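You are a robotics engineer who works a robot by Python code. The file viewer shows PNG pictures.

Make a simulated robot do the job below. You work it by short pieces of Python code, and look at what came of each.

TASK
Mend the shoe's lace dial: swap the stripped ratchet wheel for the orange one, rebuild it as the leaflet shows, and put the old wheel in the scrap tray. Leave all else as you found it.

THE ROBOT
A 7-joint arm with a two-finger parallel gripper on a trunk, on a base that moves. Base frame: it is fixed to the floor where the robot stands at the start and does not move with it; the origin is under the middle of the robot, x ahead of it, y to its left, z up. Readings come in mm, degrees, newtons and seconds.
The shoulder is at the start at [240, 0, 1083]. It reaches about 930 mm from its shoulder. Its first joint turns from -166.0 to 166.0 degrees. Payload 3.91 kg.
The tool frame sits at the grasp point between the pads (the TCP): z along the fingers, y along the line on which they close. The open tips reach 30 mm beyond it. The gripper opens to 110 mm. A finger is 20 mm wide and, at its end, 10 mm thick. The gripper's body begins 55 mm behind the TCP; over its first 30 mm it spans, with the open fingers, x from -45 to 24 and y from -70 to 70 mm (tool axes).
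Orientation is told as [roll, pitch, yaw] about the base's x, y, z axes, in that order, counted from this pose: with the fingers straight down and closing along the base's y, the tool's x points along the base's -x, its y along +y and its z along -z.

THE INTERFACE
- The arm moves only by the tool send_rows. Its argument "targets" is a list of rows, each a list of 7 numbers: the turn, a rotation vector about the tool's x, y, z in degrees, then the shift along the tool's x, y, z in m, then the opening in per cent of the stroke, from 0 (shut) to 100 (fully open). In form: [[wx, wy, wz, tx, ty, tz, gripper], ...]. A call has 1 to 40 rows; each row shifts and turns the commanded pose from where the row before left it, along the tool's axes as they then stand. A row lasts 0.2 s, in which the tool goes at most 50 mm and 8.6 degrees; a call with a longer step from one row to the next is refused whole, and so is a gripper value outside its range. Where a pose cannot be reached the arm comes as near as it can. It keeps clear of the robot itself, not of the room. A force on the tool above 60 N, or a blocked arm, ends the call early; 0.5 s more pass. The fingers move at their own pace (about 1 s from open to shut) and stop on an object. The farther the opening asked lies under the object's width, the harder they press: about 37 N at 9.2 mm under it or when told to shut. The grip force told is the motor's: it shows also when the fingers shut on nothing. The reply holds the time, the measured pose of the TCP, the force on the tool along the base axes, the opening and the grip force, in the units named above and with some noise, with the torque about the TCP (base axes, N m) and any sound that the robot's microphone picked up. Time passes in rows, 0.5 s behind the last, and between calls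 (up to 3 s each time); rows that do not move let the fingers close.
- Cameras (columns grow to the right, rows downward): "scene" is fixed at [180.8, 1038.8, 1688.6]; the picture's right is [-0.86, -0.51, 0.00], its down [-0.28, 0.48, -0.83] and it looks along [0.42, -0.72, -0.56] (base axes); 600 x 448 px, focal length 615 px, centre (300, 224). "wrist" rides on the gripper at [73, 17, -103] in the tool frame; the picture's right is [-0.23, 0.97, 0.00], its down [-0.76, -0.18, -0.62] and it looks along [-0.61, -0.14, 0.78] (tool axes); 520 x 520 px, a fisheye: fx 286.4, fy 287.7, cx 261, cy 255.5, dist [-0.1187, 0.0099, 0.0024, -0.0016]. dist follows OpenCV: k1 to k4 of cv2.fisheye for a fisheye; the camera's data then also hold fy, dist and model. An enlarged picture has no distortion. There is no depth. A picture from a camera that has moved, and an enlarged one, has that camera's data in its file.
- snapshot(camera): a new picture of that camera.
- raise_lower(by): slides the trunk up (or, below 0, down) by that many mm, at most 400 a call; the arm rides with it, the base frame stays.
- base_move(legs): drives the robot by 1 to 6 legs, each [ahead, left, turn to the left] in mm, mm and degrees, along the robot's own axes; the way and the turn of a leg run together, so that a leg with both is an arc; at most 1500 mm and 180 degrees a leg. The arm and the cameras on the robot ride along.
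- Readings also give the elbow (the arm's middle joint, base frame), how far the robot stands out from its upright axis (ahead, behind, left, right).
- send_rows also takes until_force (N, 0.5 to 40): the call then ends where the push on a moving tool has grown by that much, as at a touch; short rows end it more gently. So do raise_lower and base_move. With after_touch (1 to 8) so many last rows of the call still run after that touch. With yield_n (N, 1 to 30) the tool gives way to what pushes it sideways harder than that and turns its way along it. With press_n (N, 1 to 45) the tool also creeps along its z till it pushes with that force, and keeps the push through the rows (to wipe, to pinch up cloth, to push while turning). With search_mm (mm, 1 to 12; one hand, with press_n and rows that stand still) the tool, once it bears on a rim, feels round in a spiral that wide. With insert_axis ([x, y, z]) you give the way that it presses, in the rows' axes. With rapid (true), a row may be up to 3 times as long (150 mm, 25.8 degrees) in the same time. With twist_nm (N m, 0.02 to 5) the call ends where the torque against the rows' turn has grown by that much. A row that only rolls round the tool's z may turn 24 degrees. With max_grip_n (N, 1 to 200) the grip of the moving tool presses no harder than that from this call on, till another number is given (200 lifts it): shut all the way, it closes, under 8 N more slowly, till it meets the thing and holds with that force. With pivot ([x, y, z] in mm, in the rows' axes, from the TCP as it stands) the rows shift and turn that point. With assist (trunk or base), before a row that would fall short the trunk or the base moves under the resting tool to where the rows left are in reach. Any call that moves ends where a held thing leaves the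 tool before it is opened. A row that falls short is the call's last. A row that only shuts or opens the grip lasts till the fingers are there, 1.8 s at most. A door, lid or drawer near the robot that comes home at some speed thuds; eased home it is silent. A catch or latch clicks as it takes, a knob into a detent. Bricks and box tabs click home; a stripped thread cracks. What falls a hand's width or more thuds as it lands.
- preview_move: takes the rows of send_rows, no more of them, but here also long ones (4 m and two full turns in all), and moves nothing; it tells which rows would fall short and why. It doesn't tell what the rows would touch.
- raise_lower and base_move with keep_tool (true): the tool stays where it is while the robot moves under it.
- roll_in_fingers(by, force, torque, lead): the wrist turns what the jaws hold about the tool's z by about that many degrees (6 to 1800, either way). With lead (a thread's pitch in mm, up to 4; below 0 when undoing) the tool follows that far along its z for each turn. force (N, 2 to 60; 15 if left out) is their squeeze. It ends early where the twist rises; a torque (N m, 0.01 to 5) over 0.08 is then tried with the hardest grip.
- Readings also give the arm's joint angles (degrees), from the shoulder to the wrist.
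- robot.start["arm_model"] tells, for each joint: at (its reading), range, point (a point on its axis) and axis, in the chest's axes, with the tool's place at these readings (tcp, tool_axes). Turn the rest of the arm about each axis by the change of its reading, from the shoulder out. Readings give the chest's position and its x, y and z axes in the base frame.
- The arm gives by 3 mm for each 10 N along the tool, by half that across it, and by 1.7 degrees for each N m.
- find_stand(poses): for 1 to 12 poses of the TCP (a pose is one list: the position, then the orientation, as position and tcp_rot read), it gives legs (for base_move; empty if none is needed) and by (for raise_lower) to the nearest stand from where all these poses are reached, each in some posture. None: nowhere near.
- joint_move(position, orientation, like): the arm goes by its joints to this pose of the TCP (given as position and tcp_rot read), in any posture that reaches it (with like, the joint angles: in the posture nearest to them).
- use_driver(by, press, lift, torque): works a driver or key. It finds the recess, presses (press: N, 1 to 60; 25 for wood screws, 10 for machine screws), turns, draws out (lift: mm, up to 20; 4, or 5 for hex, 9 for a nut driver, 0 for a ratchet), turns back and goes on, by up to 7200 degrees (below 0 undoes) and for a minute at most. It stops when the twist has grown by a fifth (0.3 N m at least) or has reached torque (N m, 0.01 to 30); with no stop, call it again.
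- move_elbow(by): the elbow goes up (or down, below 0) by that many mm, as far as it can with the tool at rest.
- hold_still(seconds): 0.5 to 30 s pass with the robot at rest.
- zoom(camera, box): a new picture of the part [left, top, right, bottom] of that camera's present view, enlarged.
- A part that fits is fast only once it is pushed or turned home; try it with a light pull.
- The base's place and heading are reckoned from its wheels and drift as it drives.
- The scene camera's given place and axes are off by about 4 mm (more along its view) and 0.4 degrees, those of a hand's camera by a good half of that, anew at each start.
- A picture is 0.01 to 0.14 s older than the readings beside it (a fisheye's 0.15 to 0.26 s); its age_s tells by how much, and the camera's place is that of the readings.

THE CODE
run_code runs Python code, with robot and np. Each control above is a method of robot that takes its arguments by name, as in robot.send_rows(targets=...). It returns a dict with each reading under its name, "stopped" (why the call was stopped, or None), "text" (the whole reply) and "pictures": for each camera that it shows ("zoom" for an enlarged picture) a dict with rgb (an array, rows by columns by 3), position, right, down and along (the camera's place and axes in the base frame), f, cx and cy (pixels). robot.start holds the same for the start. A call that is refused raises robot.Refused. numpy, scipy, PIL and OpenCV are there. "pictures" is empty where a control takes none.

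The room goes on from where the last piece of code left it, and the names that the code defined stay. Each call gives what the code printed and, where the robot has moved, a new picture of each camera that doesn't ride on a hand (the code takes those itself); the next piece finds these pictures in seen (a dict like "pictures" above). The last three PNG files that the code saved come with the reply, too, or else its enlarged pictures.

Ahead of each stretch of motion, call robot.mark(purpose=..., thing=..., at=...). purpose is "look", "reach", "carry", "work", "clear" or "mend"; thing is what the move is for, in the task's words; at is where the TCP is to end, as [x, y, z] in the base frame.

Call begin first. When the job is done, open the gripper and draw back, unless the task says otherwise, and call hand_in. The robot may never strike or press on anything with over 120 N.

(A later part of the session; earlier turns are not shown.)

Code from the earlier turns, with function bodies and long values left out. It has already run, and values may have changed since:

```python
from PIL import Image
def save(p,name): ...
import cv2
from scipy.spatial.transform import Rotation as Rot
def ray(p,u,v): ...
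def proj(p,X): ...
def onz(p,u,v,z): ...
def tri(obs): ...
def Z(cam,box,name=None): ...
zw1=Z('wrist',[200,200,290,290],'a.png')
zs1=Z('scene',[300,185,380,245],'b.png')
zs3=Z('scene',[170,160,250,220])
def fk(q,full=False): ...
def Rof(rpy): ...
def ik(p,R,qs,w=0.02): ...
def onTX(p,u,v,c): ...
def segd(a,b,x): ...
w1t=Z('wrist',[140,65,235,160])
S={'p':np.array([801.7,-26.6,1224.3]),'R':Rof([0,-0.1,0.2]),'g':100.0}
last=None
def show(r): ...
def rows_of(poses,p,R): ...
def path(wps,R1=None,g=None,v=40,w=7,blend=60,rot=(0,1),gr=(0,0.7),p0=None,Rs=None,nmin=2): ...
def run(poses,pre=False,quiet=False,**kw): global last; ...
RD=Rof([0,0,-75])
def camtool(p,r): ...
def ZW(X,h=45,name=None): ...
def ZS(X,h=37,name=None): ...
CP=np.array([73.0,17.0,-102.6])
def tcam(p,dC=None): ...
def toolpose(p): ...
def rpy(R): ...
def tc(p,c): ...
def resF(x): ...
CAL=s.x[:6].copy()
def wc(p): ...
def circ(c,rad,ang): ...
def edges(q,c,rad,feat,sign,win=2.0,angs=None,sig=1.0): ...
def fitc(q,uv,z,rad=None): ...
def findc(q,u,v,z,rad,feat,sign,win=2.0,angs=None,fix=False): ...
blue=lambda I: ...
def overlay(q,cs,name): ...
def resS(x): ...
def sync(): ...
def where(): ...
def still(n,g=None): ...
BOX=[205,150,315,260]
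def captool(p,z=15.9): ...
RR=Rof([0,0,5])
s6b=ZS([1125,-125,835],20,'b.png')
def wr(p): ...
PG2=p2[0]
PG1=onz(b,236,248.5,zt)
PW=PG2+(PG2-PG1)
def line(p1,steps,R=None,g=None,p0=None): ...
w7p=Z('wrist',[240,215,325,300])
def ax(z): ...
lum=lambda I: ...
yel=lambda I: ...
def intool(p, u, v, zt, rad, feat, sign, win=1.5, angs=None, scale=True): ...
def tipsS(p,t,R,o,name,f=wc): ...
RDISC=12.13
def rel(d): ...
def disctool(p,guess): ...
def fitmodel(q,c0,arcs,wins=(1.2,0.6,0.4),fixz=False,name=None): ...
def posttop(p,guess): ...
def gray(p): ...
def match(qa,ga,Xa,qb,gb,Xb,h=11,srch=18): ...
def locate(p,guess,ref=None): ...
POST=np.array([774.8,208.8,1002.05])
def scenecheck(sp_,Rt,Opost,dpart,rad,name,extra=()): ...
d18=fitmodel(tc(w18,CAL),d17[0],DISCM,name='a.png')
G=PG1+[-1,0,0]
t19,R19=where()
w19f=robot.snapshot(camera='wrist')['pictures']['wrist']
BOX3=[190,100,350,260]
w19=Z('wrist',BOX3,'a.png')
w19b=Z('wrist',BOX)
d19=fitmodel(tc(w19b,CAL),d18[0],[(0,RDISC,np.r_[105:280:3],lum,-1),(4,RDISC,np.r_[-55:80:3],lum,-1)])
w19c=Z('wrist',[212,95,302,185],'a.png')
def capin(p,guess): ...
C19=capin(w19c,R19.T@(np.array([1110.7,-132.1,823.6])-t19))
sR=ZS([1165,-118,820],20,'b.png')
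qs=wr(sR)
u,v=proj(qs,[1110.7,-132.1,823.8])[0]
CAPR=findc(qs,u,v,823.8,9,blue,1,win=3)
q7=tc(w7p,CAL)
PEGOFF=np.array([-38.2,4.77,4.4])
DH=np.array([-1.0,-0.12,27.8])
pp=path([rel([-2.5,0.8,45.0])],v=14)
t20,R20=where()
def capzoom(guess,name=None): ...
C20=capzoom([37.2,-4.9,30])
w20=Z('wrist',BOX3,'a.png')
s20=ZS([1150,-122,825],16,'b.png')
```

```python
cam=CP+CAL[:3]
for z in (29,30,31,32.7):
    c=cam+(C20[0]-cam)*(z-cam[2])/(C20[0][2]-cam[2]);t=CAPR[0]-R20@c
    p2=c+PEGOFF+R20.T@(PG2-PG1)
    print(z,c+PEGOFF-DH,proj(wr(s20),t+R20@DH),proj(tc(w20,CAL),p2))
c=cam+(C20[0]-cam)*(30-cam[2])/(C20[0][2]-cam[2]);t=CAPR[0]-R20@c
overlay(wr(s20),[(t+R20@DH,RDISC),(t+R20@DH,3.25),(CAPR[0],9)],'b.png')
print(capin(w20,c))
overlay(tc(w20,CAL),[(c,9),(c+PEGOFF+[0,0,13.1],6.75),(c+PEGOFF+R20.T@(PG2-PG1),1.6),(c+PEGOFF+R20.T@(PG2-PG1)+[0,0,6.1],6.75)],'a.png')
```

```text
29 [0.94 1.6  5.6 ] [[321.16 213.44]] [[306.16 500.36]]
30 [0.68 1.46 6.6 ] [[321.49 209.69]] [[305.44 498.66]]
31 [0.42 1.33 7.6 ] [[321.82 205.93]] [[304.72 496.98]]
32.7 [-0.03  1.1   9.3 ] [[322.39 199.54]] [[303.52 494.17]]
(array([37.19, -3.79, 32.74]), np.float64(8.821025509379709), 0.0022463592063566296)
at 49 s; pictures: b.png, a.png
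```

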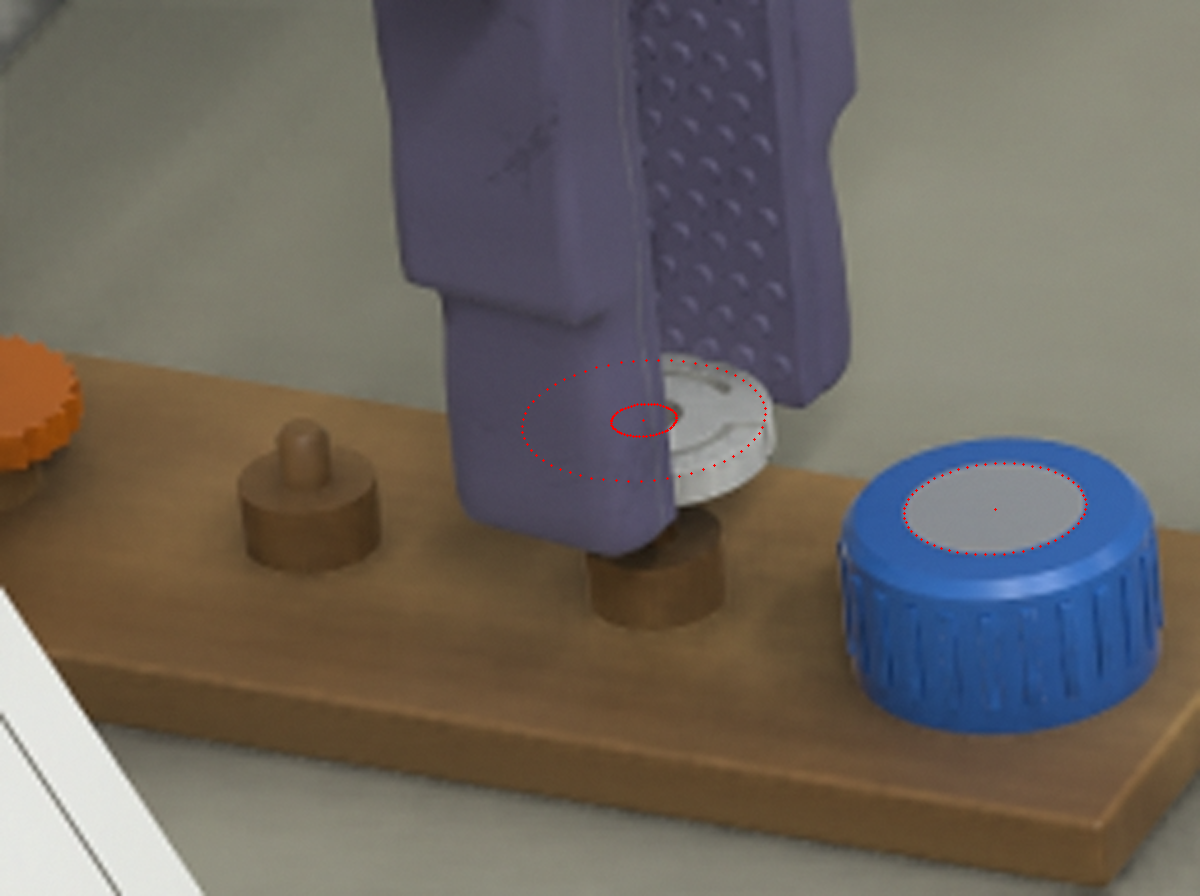

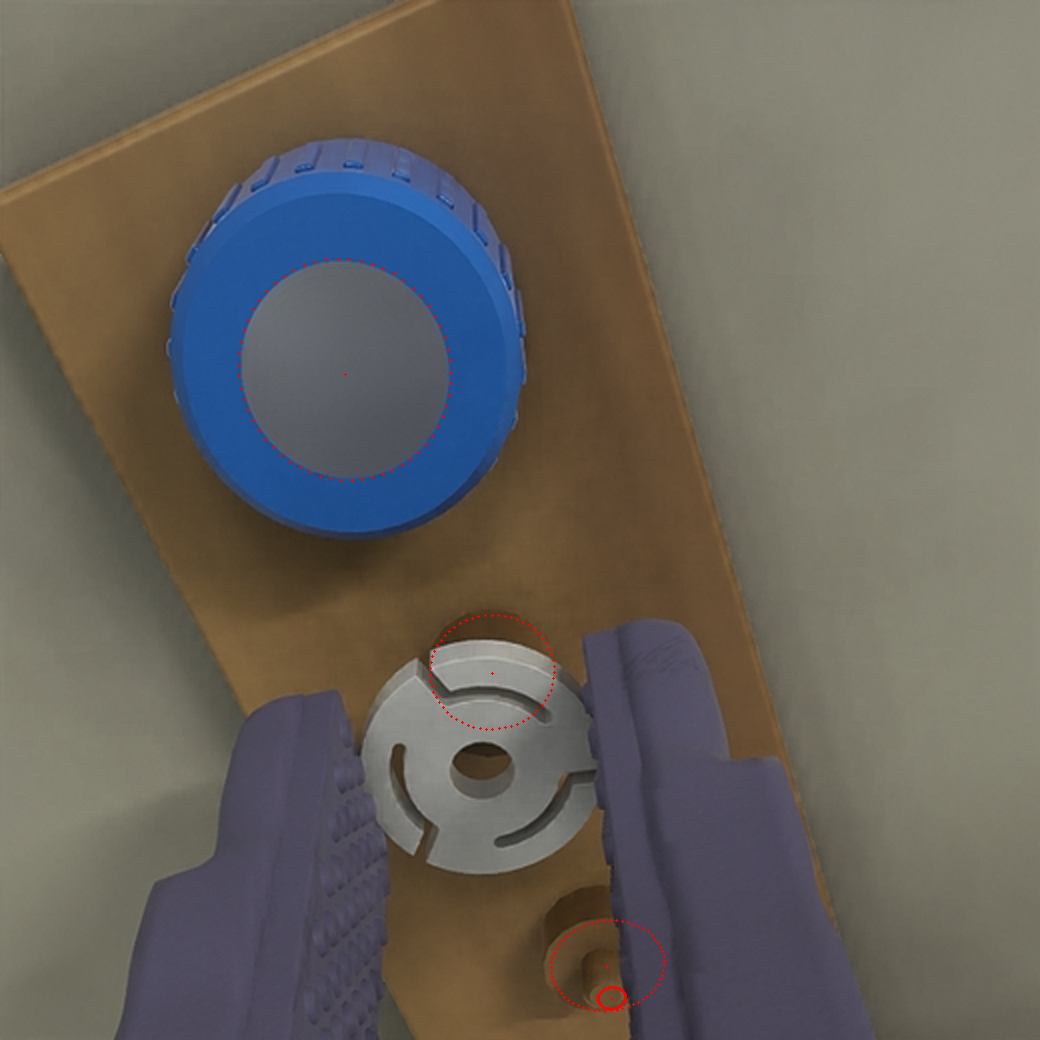

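```python
A=rel([0.2,1.1,2.0]);B=rel([0.2,1.1,9.4])
r=run(line(A,1)+line(B,5,p0=A),until_force=5);t21,R21=where()
C21=capzoom([37.2,-4.9,22]);print(C21,'peg rel. disc top',C21[0]+PEGOFF-DH)
DISCL=[(0,RDISC,np.r_[105:280:3],lum,-1),(4,RDISC,np.r_[-55:80:3],lum,-1)]
w21=Z('wrist',BOX,'a.png');s21=ZS([1150,-122,825],16,'b.png');print(fitmodel(tc(w21,CAL),DH,DISCL))
```

```text
{'stopped': None, 't': 50.3, 'position': [1148.2, -124.5, 845.3], 'tcp_rot': [0.0, 0.1, 4.8], 'ft_force': [0.2, -0.4, 0.6], 'moment': [0.0, -0.01, -0.01], 'opening': 22.4, 'finger_force': 10.8, 'joint angles': [53.3, 87.4, -91.9, 77.9, -92.2, 87.7, -159.8]}
  extra {"joints allow a turn about the tool's z of": [330.0, -10.0]}
tool [1148.77 -123.42  844.8 ] [0.02 0.15 4.72]
(array([37.68, -5.28, 21.93]), np.float64(9.005219323839118), 0.0003189231650546631) peg rel. disc top [ 0.48 -0.39 -1.47]
(array([-1.17, -0.18, 28.14]), 0.023)
at 50 s; pictures: scene, a.png, b.png
```

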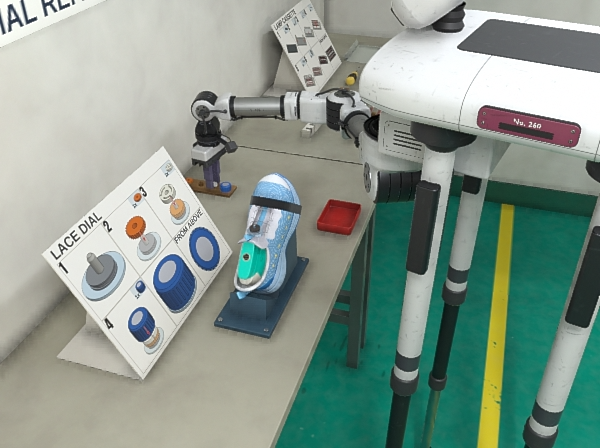

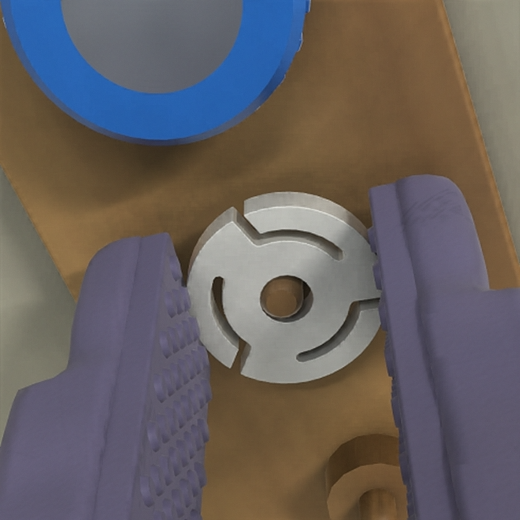

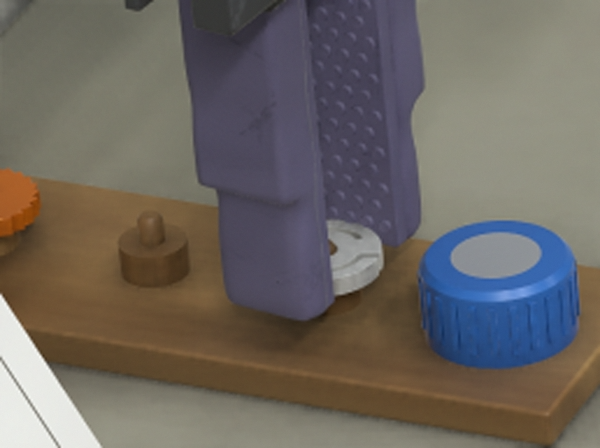

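```python
S['p']=np.array([1148.5,-123.8,845.0]);S['R']=RR.copy();P_DISCR=S['p'].copy()
robot.mark(purpose='clear',thing='white pawl disc',at=[1148.5,-123.8,845])
r=run(still(4,32),quiet=True);print(r['opening'])
w22=Z('wrist',BOX,'c.png');d22=fitmodel(tc(w22,CAL),DH+[0,0,1],DISCL);print(d22)
robot.mark(purpose='reach',thing='stripped ratchet wheel',at=[774.8,208.8,1021])
pp=path([[1148.5,-123.8,990],[930,50,1115],[774.3,208.3,1115],[774.3,208.3,1036]],RD,blend=90,rot=(0.15,0.85))
r=run(pp+[pp[-1]]*2);t23,R23=where()
w23=Z('wrist',BOX,'a.png');s23=ZS([774.6,209.5,1005],19)
L=locate(w23,[0,0,34]);print(L,posttop(w23,L[0]));tipsS(s23,POST-R23@L[0],R23,r['opening'],'b.png')
```

```text
35.5
(array([-1.22, -0.21, 28.23]), 0.014)
{'stopped': None, 't': 57.0, 'position': [774.8, 209.0, 1037.0], 'tcp_rot': [0.1, 0.1, -75.3], 'ft_force': [-0.2, 0.1, -0.1], 'moment': [0.03, -0.01, -0.01], 'opening': 35.5, 'finger_force': 0.0, 'joint angles': [34.9, 108.6, -65.1, 138.2, -59.4, 91.4, 3.4]}
  extra {'mean force': [-0.28, 0.32, -0.14], "joints allow a turn about the tool's z of": [170.0, -180.0]}
tool [ 774.81  210.22 1035.88] [  0.12   0.23 -75.27]
(array([-1.3 , -0.52, 32.78]), 34, 0.21, array([-0.34,  0.19, -0.2 ])) (array([-1.08, -0.26, 32.78]), np.float64(1.5755653535215823), 0.06661236586402097)
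at 57 s; pictures: scene, c.png, a.png, b.png
```

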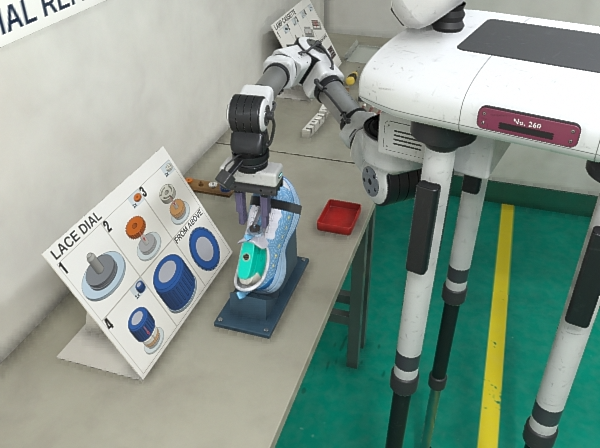

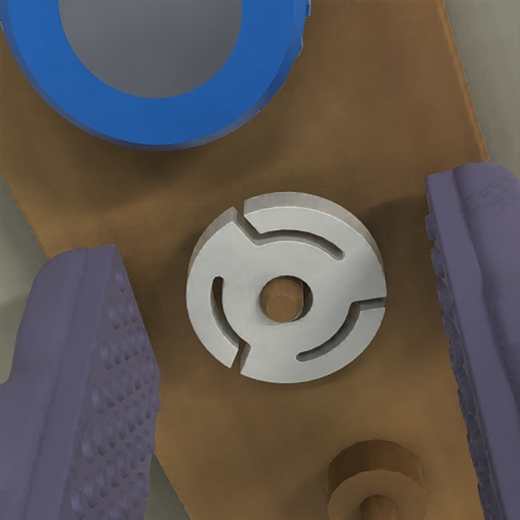

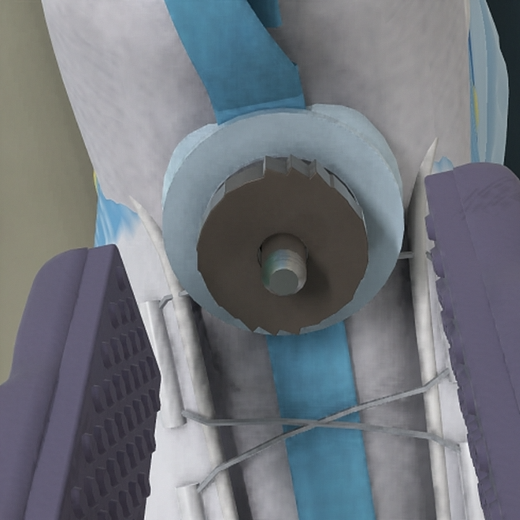

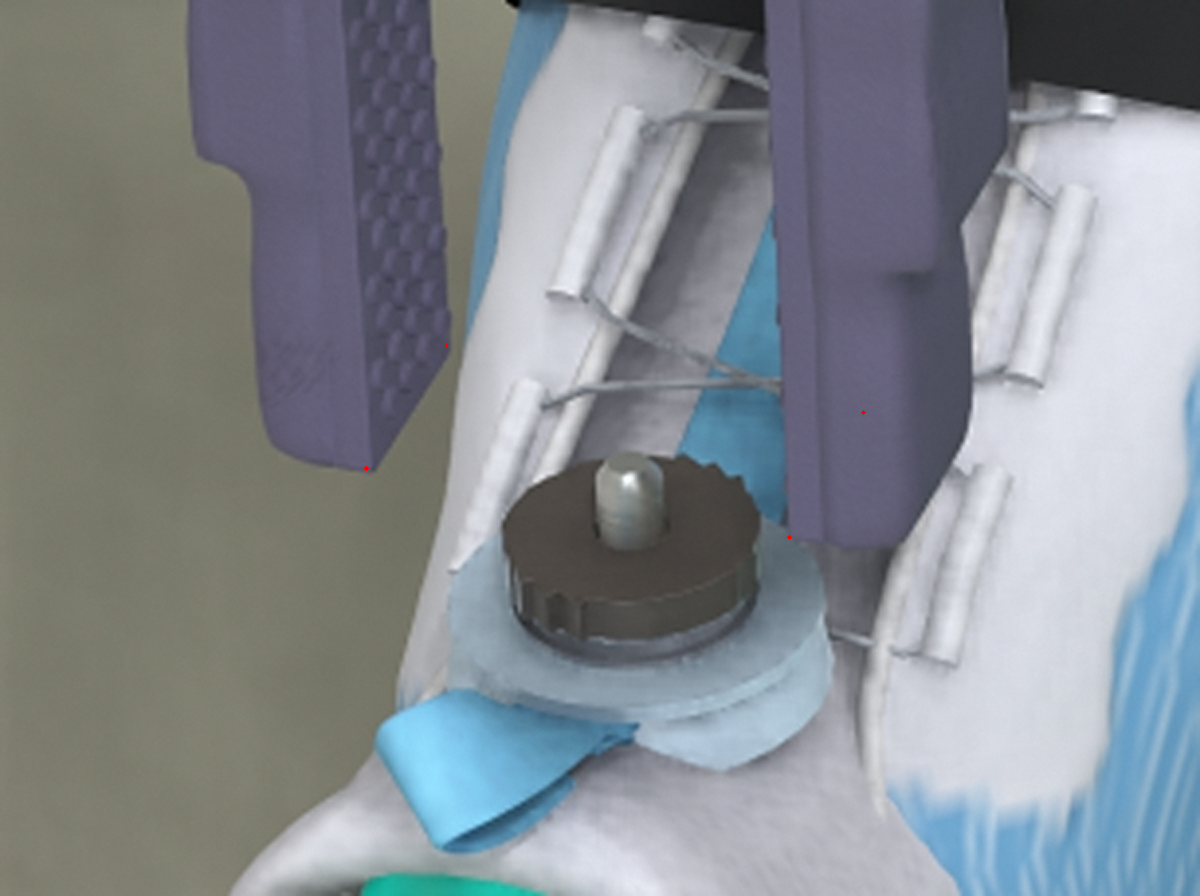

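```python
S['p']=POST-RD@np.array([-1.2,-0.45,32.6])
pp=path([rel([-1.1,-0.45,12.5])],v=7,g=26);r=run(pp+[pp[-1]]);t24,R24=where()
w24=Z('wrist',BOX,'a.png');s24=ZS([774.6,209.5,1005],19)
L=locate(w24,[0,0,20]);print(L);tipsS(s24,POST-R24@L[0],R24,r['opening'],'b.png')
```

```text
{'stopped': None, 't': 57.9, 'position': [776.1, 207.8, 1025.2], 'tcp_rot': [0.1, 0.0, -75.3], 'ft_force': [0.3, 0.3, -0.5], 'moment': [0.02, 0.02, 0.01], 'opening': 28.4, 'finger_force': 0.1, 'joint angles': [35.0, 108.0, -66.8, 139.2, -61.0, 90.5, 3.5]}
  extra {"joints allow a turn about the tool's z of": [170.0, -180.0]}
tool [ 775.81  208.13 1023.34] [  0.11   0.18 -75.43]
(array([ 0.1 , -0.79, 23.75]), 21, 0.3, array([ 0.04, -0.39, -0.17]))
at 58 s; pictures: scene, a.png, b.png
```

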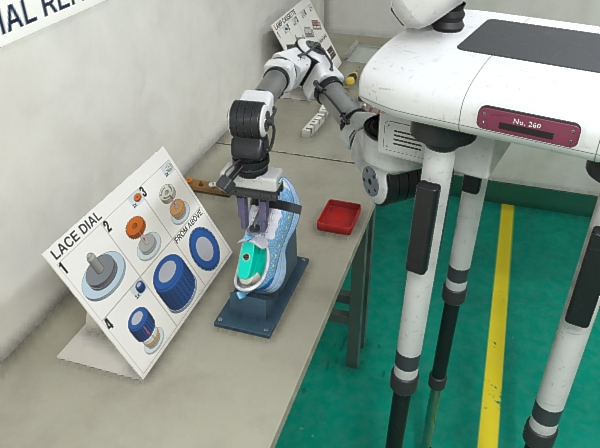

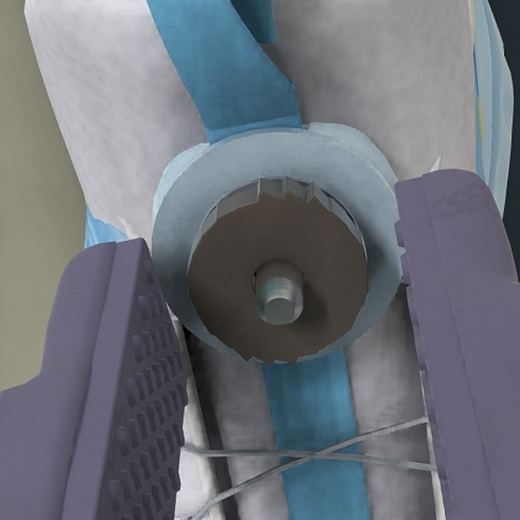

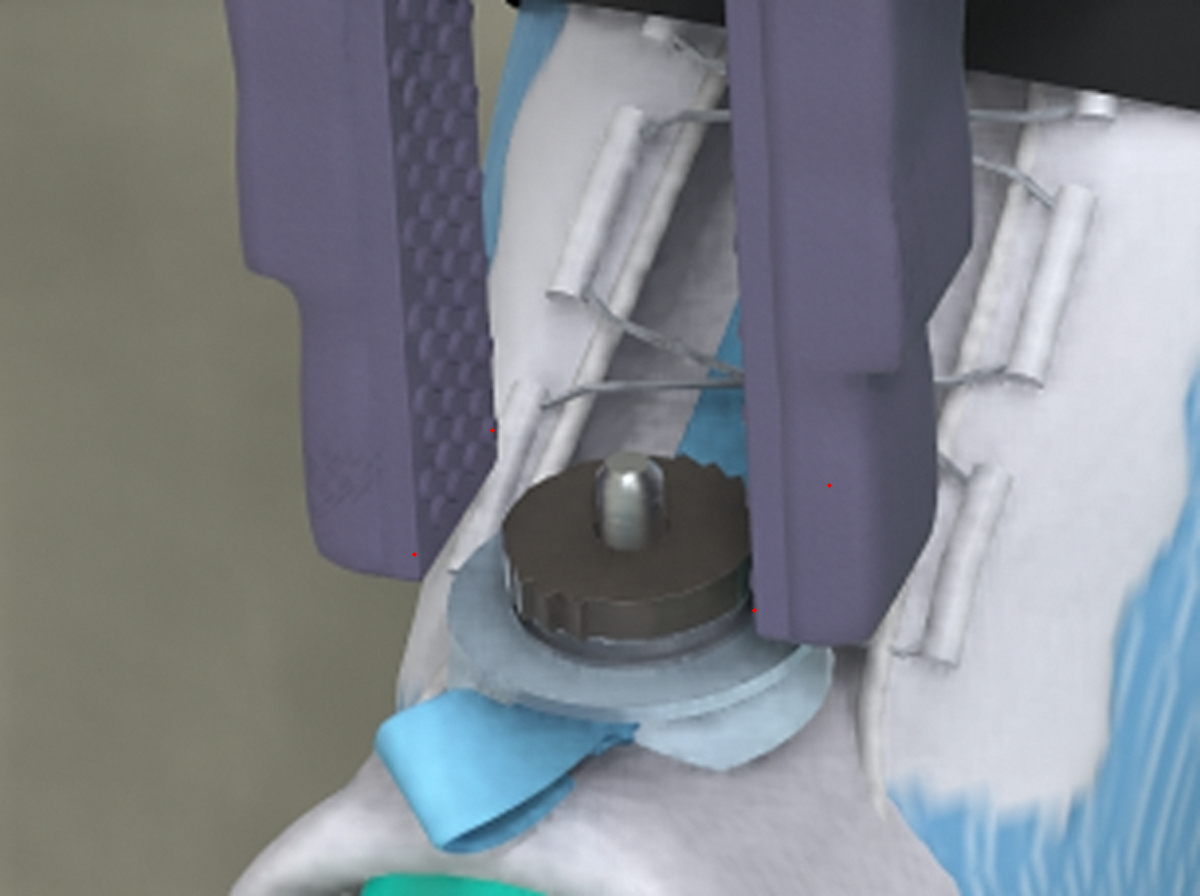

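```python
t24,R24=where()
w24=Z('wrist',BOX,'a.png');s24=ZS([774.6,209.5,1005],19)
L=locate(w24,[0,0,21]);print(L);tipsS(s24,POST-R24@L[0],R24,r['opening'],'b.png')
```

```text
tool [ 775.81  208.13 1023.34] [  0.11   0.18 -75.43]
(array([ 0.04, -0.75, 24.14]), 22, 0.34, array([ 0.35, -0.81, -0.1 ]))
at 58 s; pictures: a.png, b.png
```

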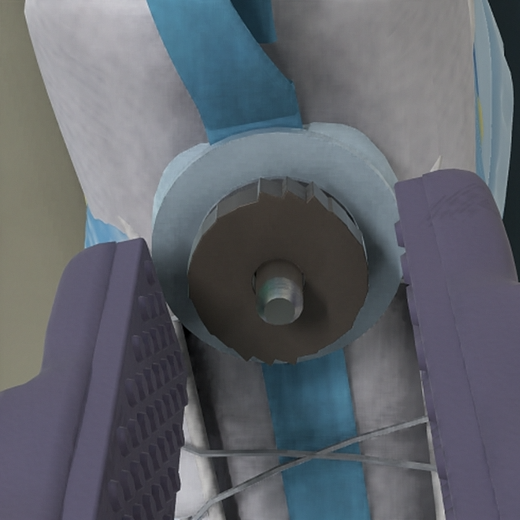

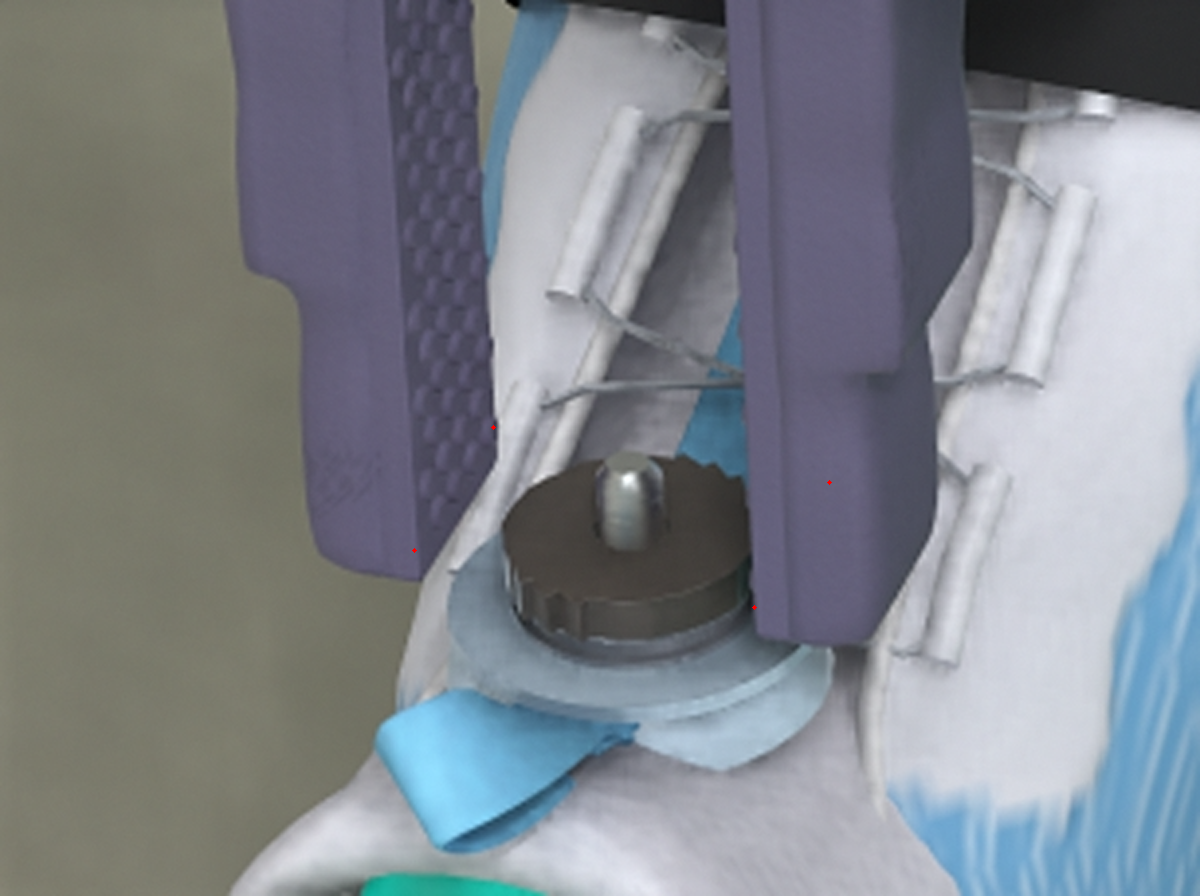

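```python
def settle():
    global last
    last=robot.hold_still(seconds=0.5);print('rest',last['position'],last.get('mean force',last['ft_force']),last['opening'],last.get('heard'));return last
r=settle();t24,R24=where()
w24=Z('wrist',BOX,'a.png');s24=ZS([774.6,209.5,1005],19)
L=locate(w24,[0,0,21]);print(L);tipsS(s24,POST-R24@L[0],R24,r['opening'],'b.png')
```

```text
rest [776.0, 207.8, 1025.3] [0.01, -0.11, -0.52] 28.4 None
tool [ 775.79  208.17 1023.41] [  0.1    0.2  -75.43]
(array([ 0.12, -0.7 , 21.82]), 23, 0.4, array([ 0.23, -0.32, -0.09]))
at 58 s; pictures: scene, a.png, b.png
```

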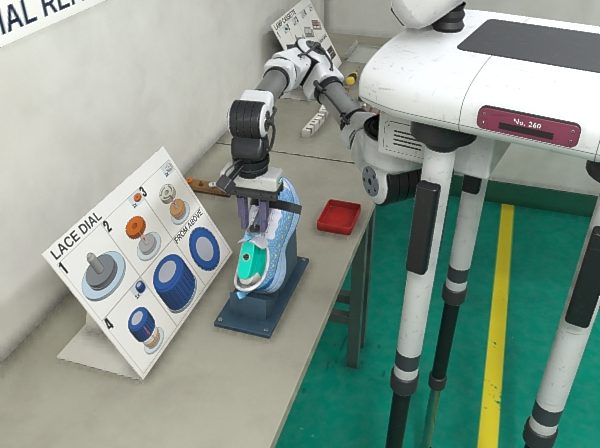

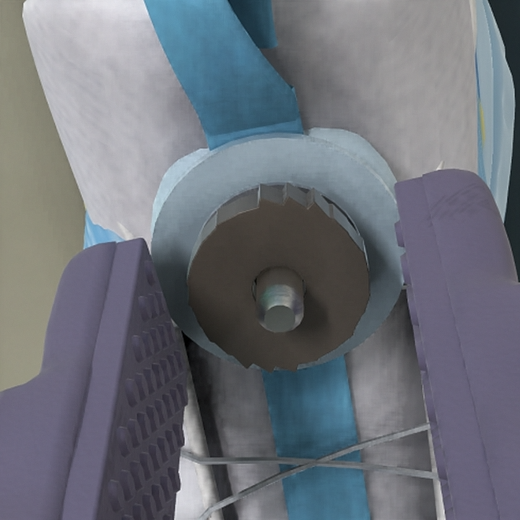

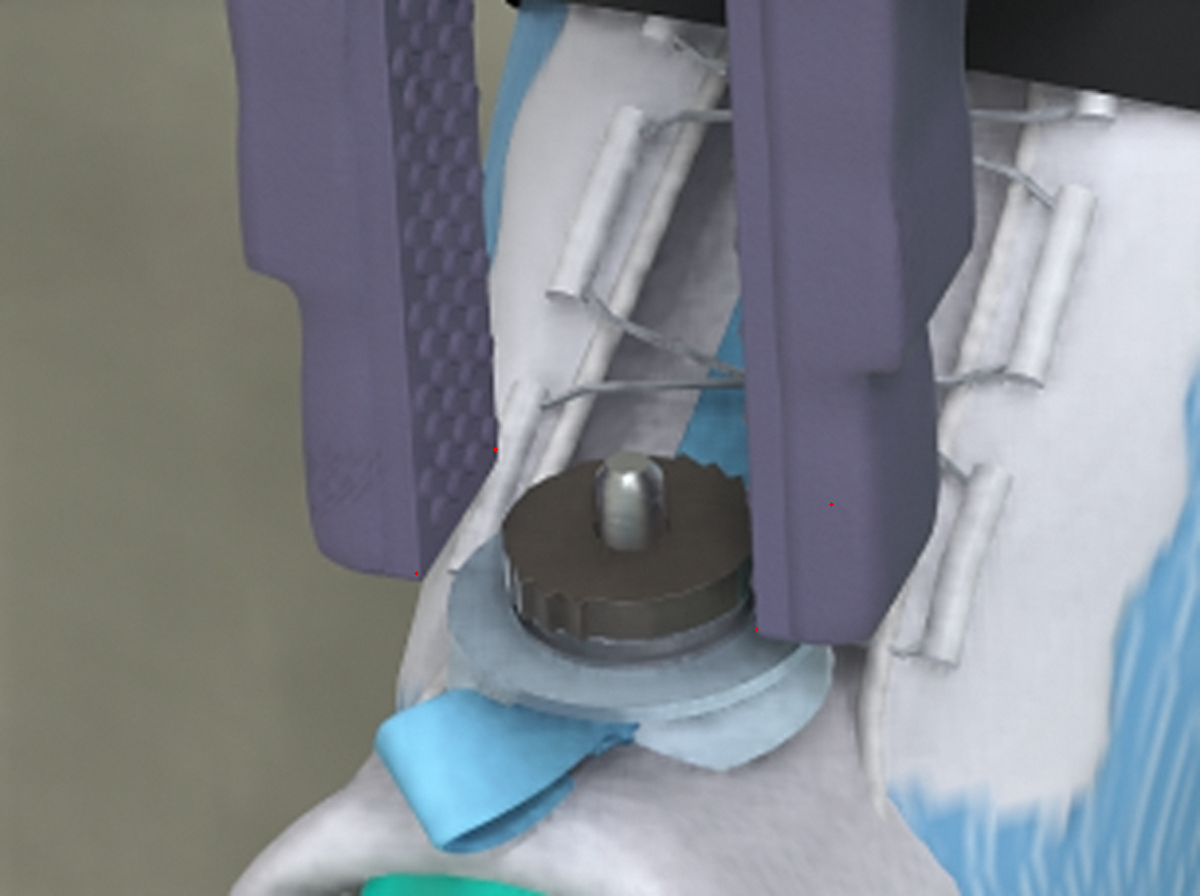

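```python
S['p']=POST-RD@np.array([0.3,-0.65,21.3])
A=rel([0.2,-0.65,1.2])
r=run([(A,S['R'],26)]+[(A,S['R'],0)]*4,max_grip_n=14)
w25=Z('wrist',BOX,'c.png');L=locate(w25,[0,0,20]);print(L);s25=ZS([774.6,209.5,1005],19)
if 19.0<L[0][2]<21.6 and 19<r['opening']<24:
    robot.mark(purpose='carry',thing='stripped ratchet wheel',at=[768,-160,836])
    r=run(path([S['p']+[0,0,15]],v=4),until_force=10);settle();t26,R26=where()
w26=Z('wrist',BOX,'a.png');s26=ZS([774.6,209.5,1005],19,'b.png')
```

```text
{'stopped': None, 't': 60.7, 'position': [775.9, 207.7, 1023.1], 'tcp_rot': [0.1, 0.1, -75.3], 'ft_force': [-0.3, 0.1, -0.2], 'moment': [0.02, -0.02, -0.04], 'opening': 22.2, 'finger_force': 11.0, 'joint angles': [35.0, 107.9, -67.0, 139.4, -61.2, 90.3, 3.6]}
  extra {'mean force': [0.05, -0.02, 0.22], "joints allow a turn about the tool's z of": [170.0, -180.0]}
(array([ 0.42, -0.32, 19.69]), 14, 0.27, array([-0.01, -0.13, -0.23]))
{'stopped': None, 't': 62.4, 'position': [775.5, 209.4, 1038.0], 'tcp_rot': [0.1, 0.1, -75.3], 'ft_force': [0.3, -0.6, 0.1], 'moment': [0.04, -0.05, -0.03], 'opening': 22.2, 'finger_force': 11.0, 'joint angles': [34.9, 108.7, -64.8, 138.0, -59.1, 91.6, 3.2]}
  extra {"joints allow a turn about the tool's z of": [170.0, -180.0]}
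rest [775.4, 209.4, 1038.0] [-0.33, -0.19, -0.1] 22.2 None
tool [ 775.14  208.72 1037.24] [ -0.02   0.21 -75.38]
at 63 s; pictures: scene, c.png, a.png, b.png
```

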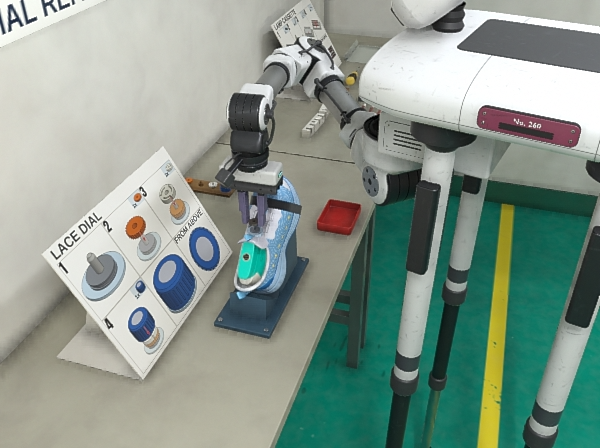

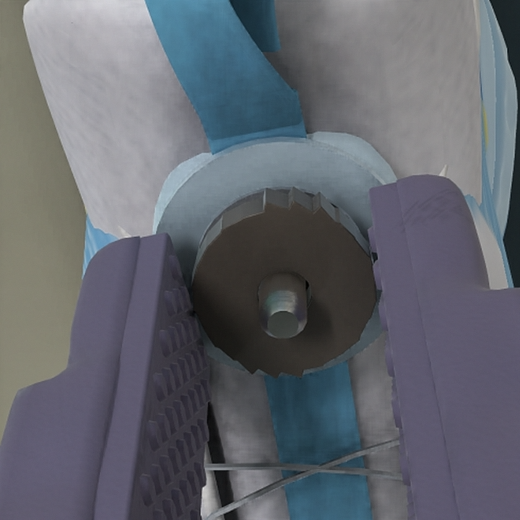

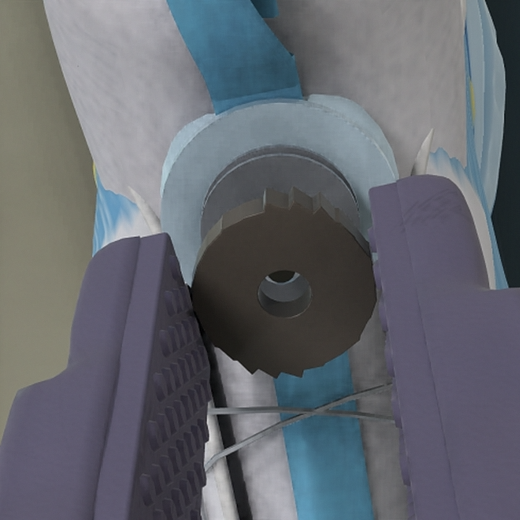

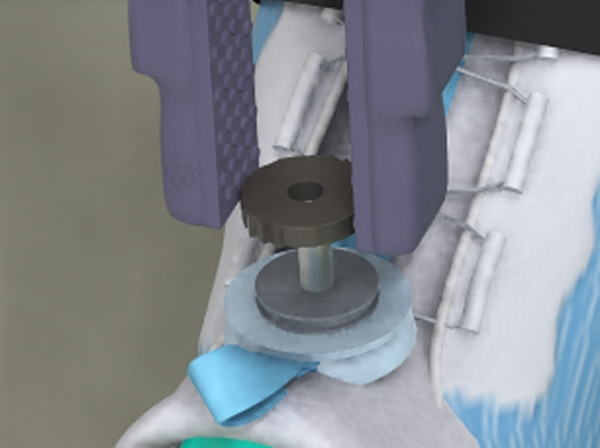

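```python
T=[tri([(wc(zw1),*a),(wc(zs1),*b)])[0] for a,b in [((80,255),(456,145)),((347,147),(378,321)),((434,312),(130,277)),((184,400),(224,107))]]
T=np.array(T);print(T,T.mean(0));print(proj(wc(w1t),T));save(w1t,'a.png')
TC=T.mean(0);RT=Rof([0,0,-35])
pp=path([[775,208.7,1125],[835,30,1125],[TC[0]+5,TC[1]-5,1060],[TC[0]+3,TC[1]-5,875]],RT,blend=80,rot=(0.1,0.85))
run(pp+line([TC[0]+3,TC[1]-5,832],2,R=RT,p0=pp[-1][0]),pre=True)
print(np.array([p[0] for p in pp]).round(0).tolist())
```

```text
[[ 740.2  -224.58  826.62]
 [ 714.94 -112.06  826.77]
 [ 800.13  -96.19  824.71]
 [ 823.22 -207.62  825.14]] [ 769.62 -160.11  825.81]
[[158.17 286.64]
 [347.62 162.08]
 [437.28 351.6 ]
 [262.05 446.27]]
23 every row is in reach
[[775.0, 209.0, 1041.0], [775.0, 209.0, 1053.0], [775.0, 209.0, 1072.0], [776.0, 205.0, 1098.0], [785.0, 180.0, 1118.0], [797.0, 143.0, 1125.0], [810.0, 105.0, 1125.0], [820.0, 67.0, 1123.0], [823.0, 27.0, 1118.0], [820.0, -12.0, 1110.0], [811.0, -49.0, 1099.0], [799.0, -85.0, 1087.0], [789.0, -120.0, 1071.0], [780.0, -148.0, 1045.0], [775.0, -162.0, 1008.0], [774.0, -165.0, 969.0], [773.0, -165.0, 935.0], [773.0, -165.0, 909.0], [773.0, -165.0, 890.0], [773.0, -165.0, 879.0], [773.0, -165.0, 875.0]]
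at 63 s; pictures: scene, a.png
```

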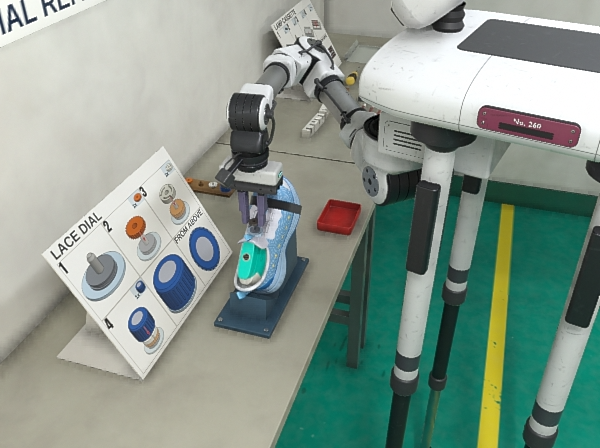

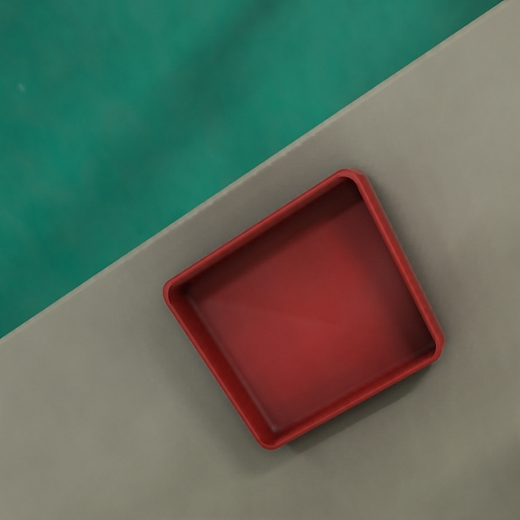

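```python
robot.mark(purpose='carry',thing='stripped ratchet wheel',at=[774,-163,833])
pp=path([[775,208.7,1125],[835,30,1125],[776,-163,1060],[775,-163,868]],RT,blend=80,rot=(0.1,0.85))
r=run(pp);settle();t27,R27=where()
w27=robot.snapshot(camera='wrist')['pictures']['wrist'];save(w27,'a.png');s27=ZS([772,-160,840],37,'b.png')
print(proj(wc(w27),T),proj(wc(w27),[t27[0],t27[1],801]))
```

```text
{'stopped': None, 't': 67.8, 'position': [773.2, -162.8, 868.6], 'tcp_rot': [0.2, 0.0, -35.4], 'ft_force': [0.5, -1.1, 0.2], 'moment': [-0.02, -0.04, 0.01], 'opening': 22.2, 'finger_force': 11.8, 'joint angles': [114.6, 89.5, -92.0, 145.6, -91.8, 89.1, -113.4]}
  extra {"joints allow a turn about the tool's z of": [280.0, -50.0]}
rest [773.2, -162.9, 868.5] [-0.19, 0.19, 0.09] 22.2 None
tool [ 773.68 -162.04  867.53] [  0.23   0.24 -35.36]
[[162.53 234.6 ]
 [243.99  68.78]
 [375.23 152.42]
 [274.06 281.73]] [[264.63 180.14]]
at 68 s; pictures: scene, a.png, b.png
```

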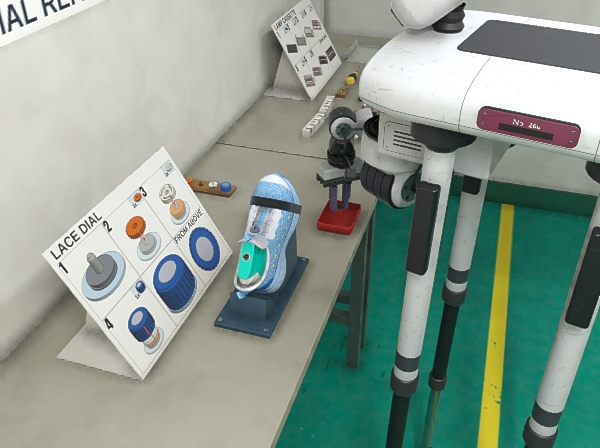

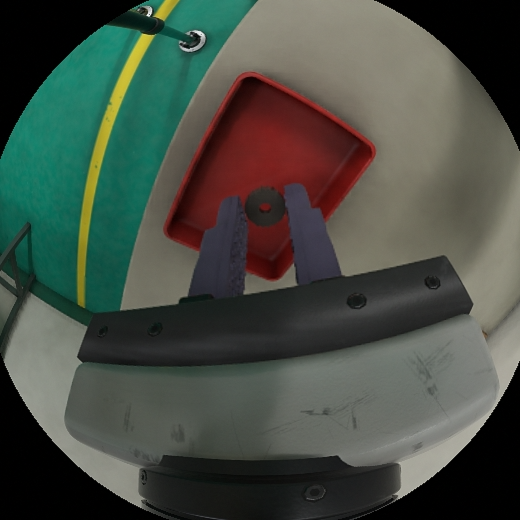

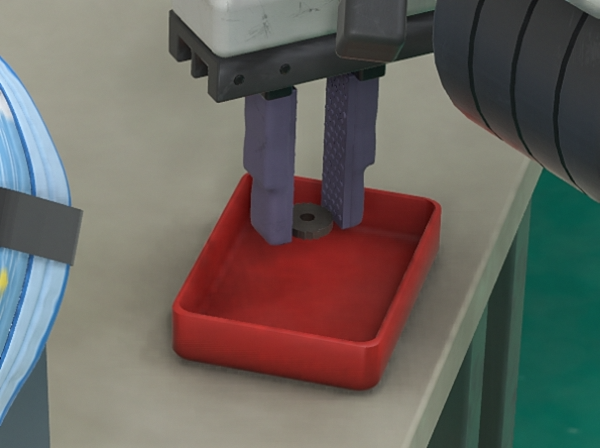

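```python
A=S['p']+[0,0,-30];B=A+[0,0,-9]
r=run(line(A,6)+line(B,7,p0=A),until_force=2.5);t28,R28=where()
ZS([772,-160,830],30,'b.png');Z('wrist',BOX3,'a.png');
```

```text
{'stopped': "stopped in row 12: the force on the tool changed by as much as was asked; the commanded pose now lies on the row's line, as far along as the tool got", 't': 71.1, 'position': [772.3, -162.8, 834.7], 'tcp_rot': [0.1, -0.1, -35.4], 'ft_force': [0.3, 0.9, 0.5], 'moment': [-0.01, -0.04, -0.01], 'opening': 22.2, 'finger_force': 11.5, 'joint angles': [114.2, 87.7, -98.7, 145.0, -98.3, 86.8, -113.3]}
  extra {"joints allow a turn about the tool's z of": [290.0, -60.0], 'stopped in row 12': "the force on the tool changed by as much as was asked; the commanded pose now lies on the row's line, as far along as the tool got"}
tool [ 774.7  -162.43  833.25] [  0.15   0.08 -35.39]
at 71 s; pictures: scene, b.png, a.png
```

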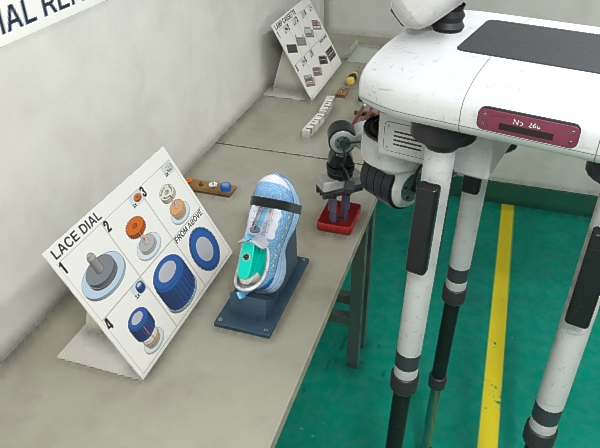

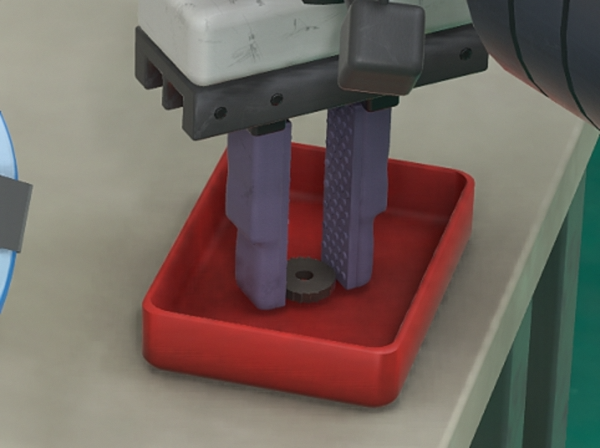

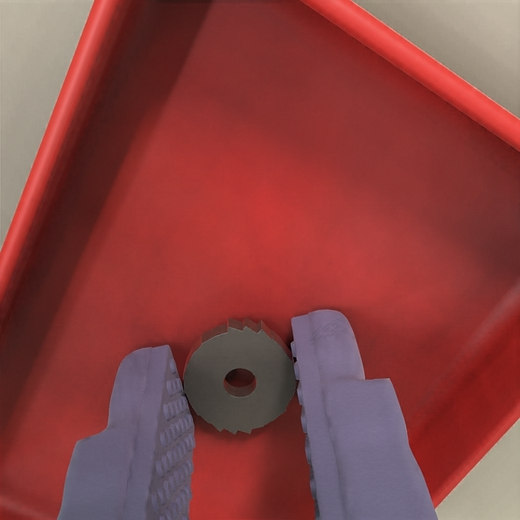

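```python
th=np.radians(13.1); TX=np.array([np.cos(th),np.sin(th),0]); TY=np.array([-np.sin(th),np.cos(th),0])
print('wheel',PW@TX,'edge scene',onz(wr(zs3),100,113,799)@TX,onz(wr(zs3),208,0,799)@TX)
q=wc(w19f);im=cv2.resize(w19f['rgb'].astype(np.uint8),None,fx=2,fy=2,interpolation=cv2.INTER_CUBIC)
for c in (1215,):
    for u,v in proj(q,[c*TX+t*TY+[0,0,799] for t in range(-1500,500,50)]): cv2.circle(im,(int(2*u),int(2*v)),1,(255,0,0),-1)
Image.fromarray(im).save('a.png')
C0=np.array([0,0,28.5]);RL10=Rot.from_euler('y',-10,degrees=True).as_matrix()
RW=Rof([0,0,7])
def actual(pv,Rv,Rl): return np.array(pv)+Rv@(C0-Rl@C0),Rv@Rl
pa,Ra=actual([PW[0],PW[1],860],RW,RL10);print(pa,rpy(Ra))
S['p']=np.array([773.5,-162.6,834]);S['R']=RT.copy()
pp=path([[773.5,-162.6,925],pa+[-10,-1,65],pa],Ra,blend=60,rot=(0.12,0.8))
run(pp+line(pa+[0,0,-18],1,R=Ra,p0=pa),pre=True)
print(np.array([p[0] for p in pp]).round(0).tolist())
```

```text
wheel 1165.713437184721 edge scene 1210.6270874755485 1210.512329353336
[1216.67 -106.82  859.57] [  0. -10.   7.]
20 every row is in reach
[[774.0, -163.0, 838.0], [774.0, -163.0, 851.0], [774.0, -163.0, 872.0], [778.0, -162.0, 900.0], [806.0, -158.0, 922.0], [845.0, -154.0, 925.0], [884.0, -149.0, 925.0], [923.0, -144.0, 925.0], [962.0, -139.0, 925.0], [1001.0, -134.0, 925.0], [1040.0, -129.0, 925.0], [1079.0, -124.0, 925.0], [1118.0, -119.0, 925.0], [1157.0, -114.0, 924.0], [1193.0, -110.0, 917.0], [1211.0, -107.0, 896.0], [1214.0, -107.0, 876.0], [1216.0, -107.0, 863.0], [1217.0, -107.0, 860.0]]
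at 71 s; pictures: scene, a.png
```

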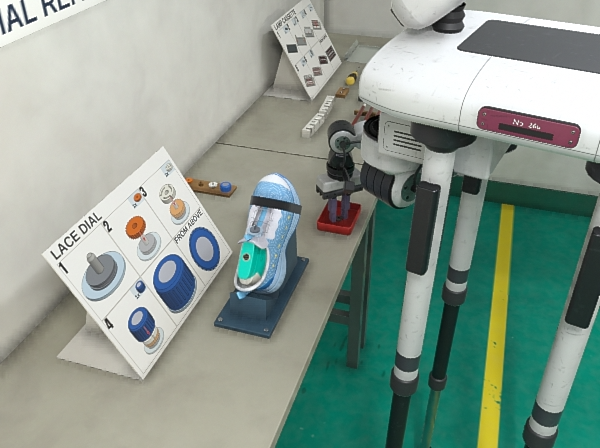

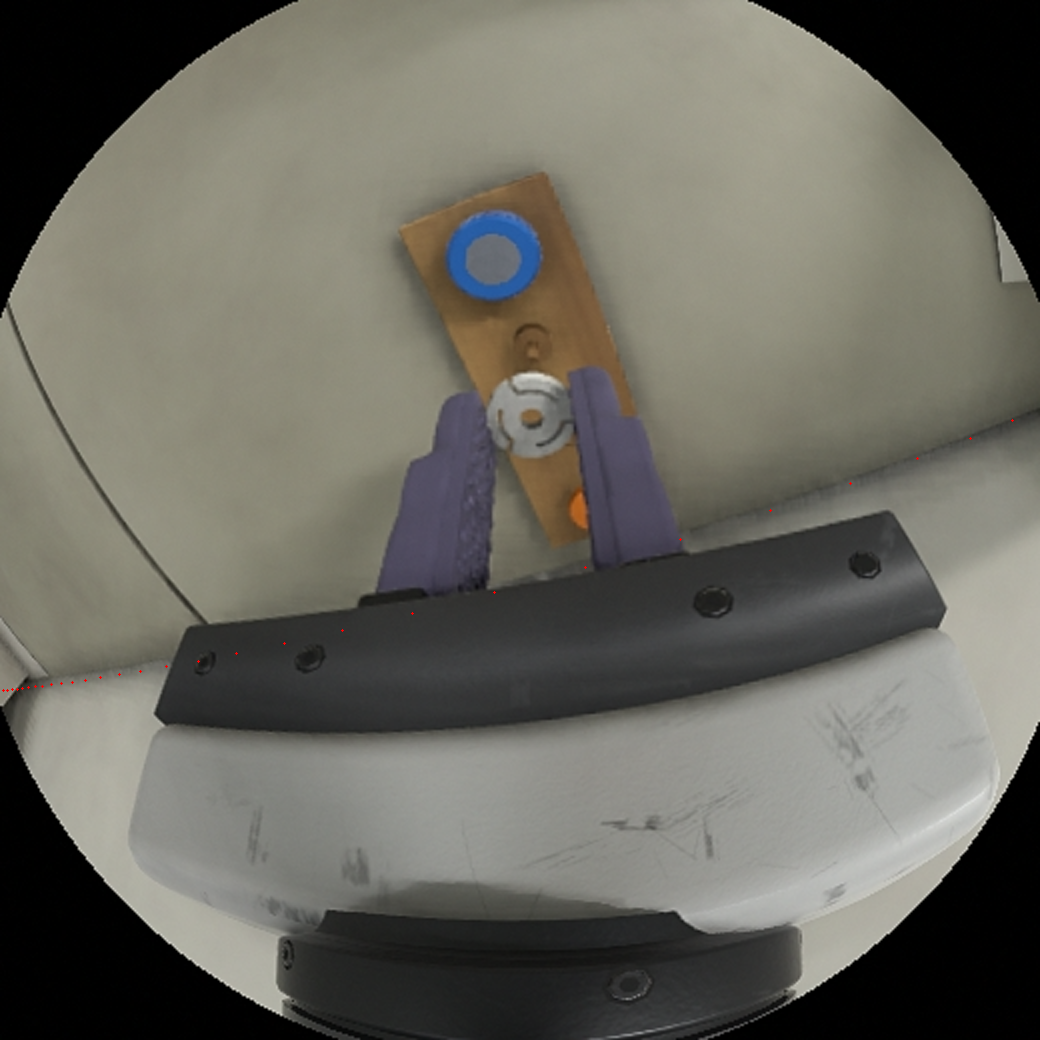

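```python
robot.mark(purpose='clear',thing='stripped ratchet wheel',at=[773.5,-162.6,834])
r=run(still(4,30),quiet=True);print(r['opening'])
robot.mark(purpose='reach',thing='orange ratchet wheel',at=[1216.5,-106.8,843.5])
pp=path([[773.5,-162.6,925],pa+[-10,-1,65],pa],Ra,blend=60,rot=(0.12,0.8))
r=run(pp);settle();t29,R29=where()
RLc=RL10
def tv(p):
    q=tc(p,CAL);q.update(position=RLc@(q['position']-C0)+C0,right=RLc@q['right'],down=RLc@q['down'],along=RLc@q['along']);return q
def relv(d): return S['p']+S['R']@RLc.T@np.array(d,float)
w29=Z('wrist',BOX,'a.png');s29=ZS([1215,-106,835],19,'b.png');ZS([772,-160,820],25,'c.png')
print(proj(tv(w29),[0,0,43]))
```

```text
33.6
{'stopped': None, 't': 76.6, 'position': [1215.7, -111.9, 858.8], 'tcp_rot': [0.1, -10.1, 6.4], 'ft_force': [0.2, 0.9, -0.5], 'moment': [-0.01, 0.0, 0.03], 'opening': 33.6, 'finger_force': 0.0, 'joint angles': [47.2, 88.3, -91.0, 68.8, -94.0, 78.8, -164.3]}
  extra {"joints allow a turn about the tool's z of": [340.0, 0.0]}
rest [1215.7, -111.7, 858.8] [0.44, -0.12, 0.16] 33.6 None
tool [1218.62 -110.14  858.9 ] [  0.01 -10.11   6.53]
[[279.78 217.16]]
at 77 s; pictures: scene, a.png, b.png, c.png
```

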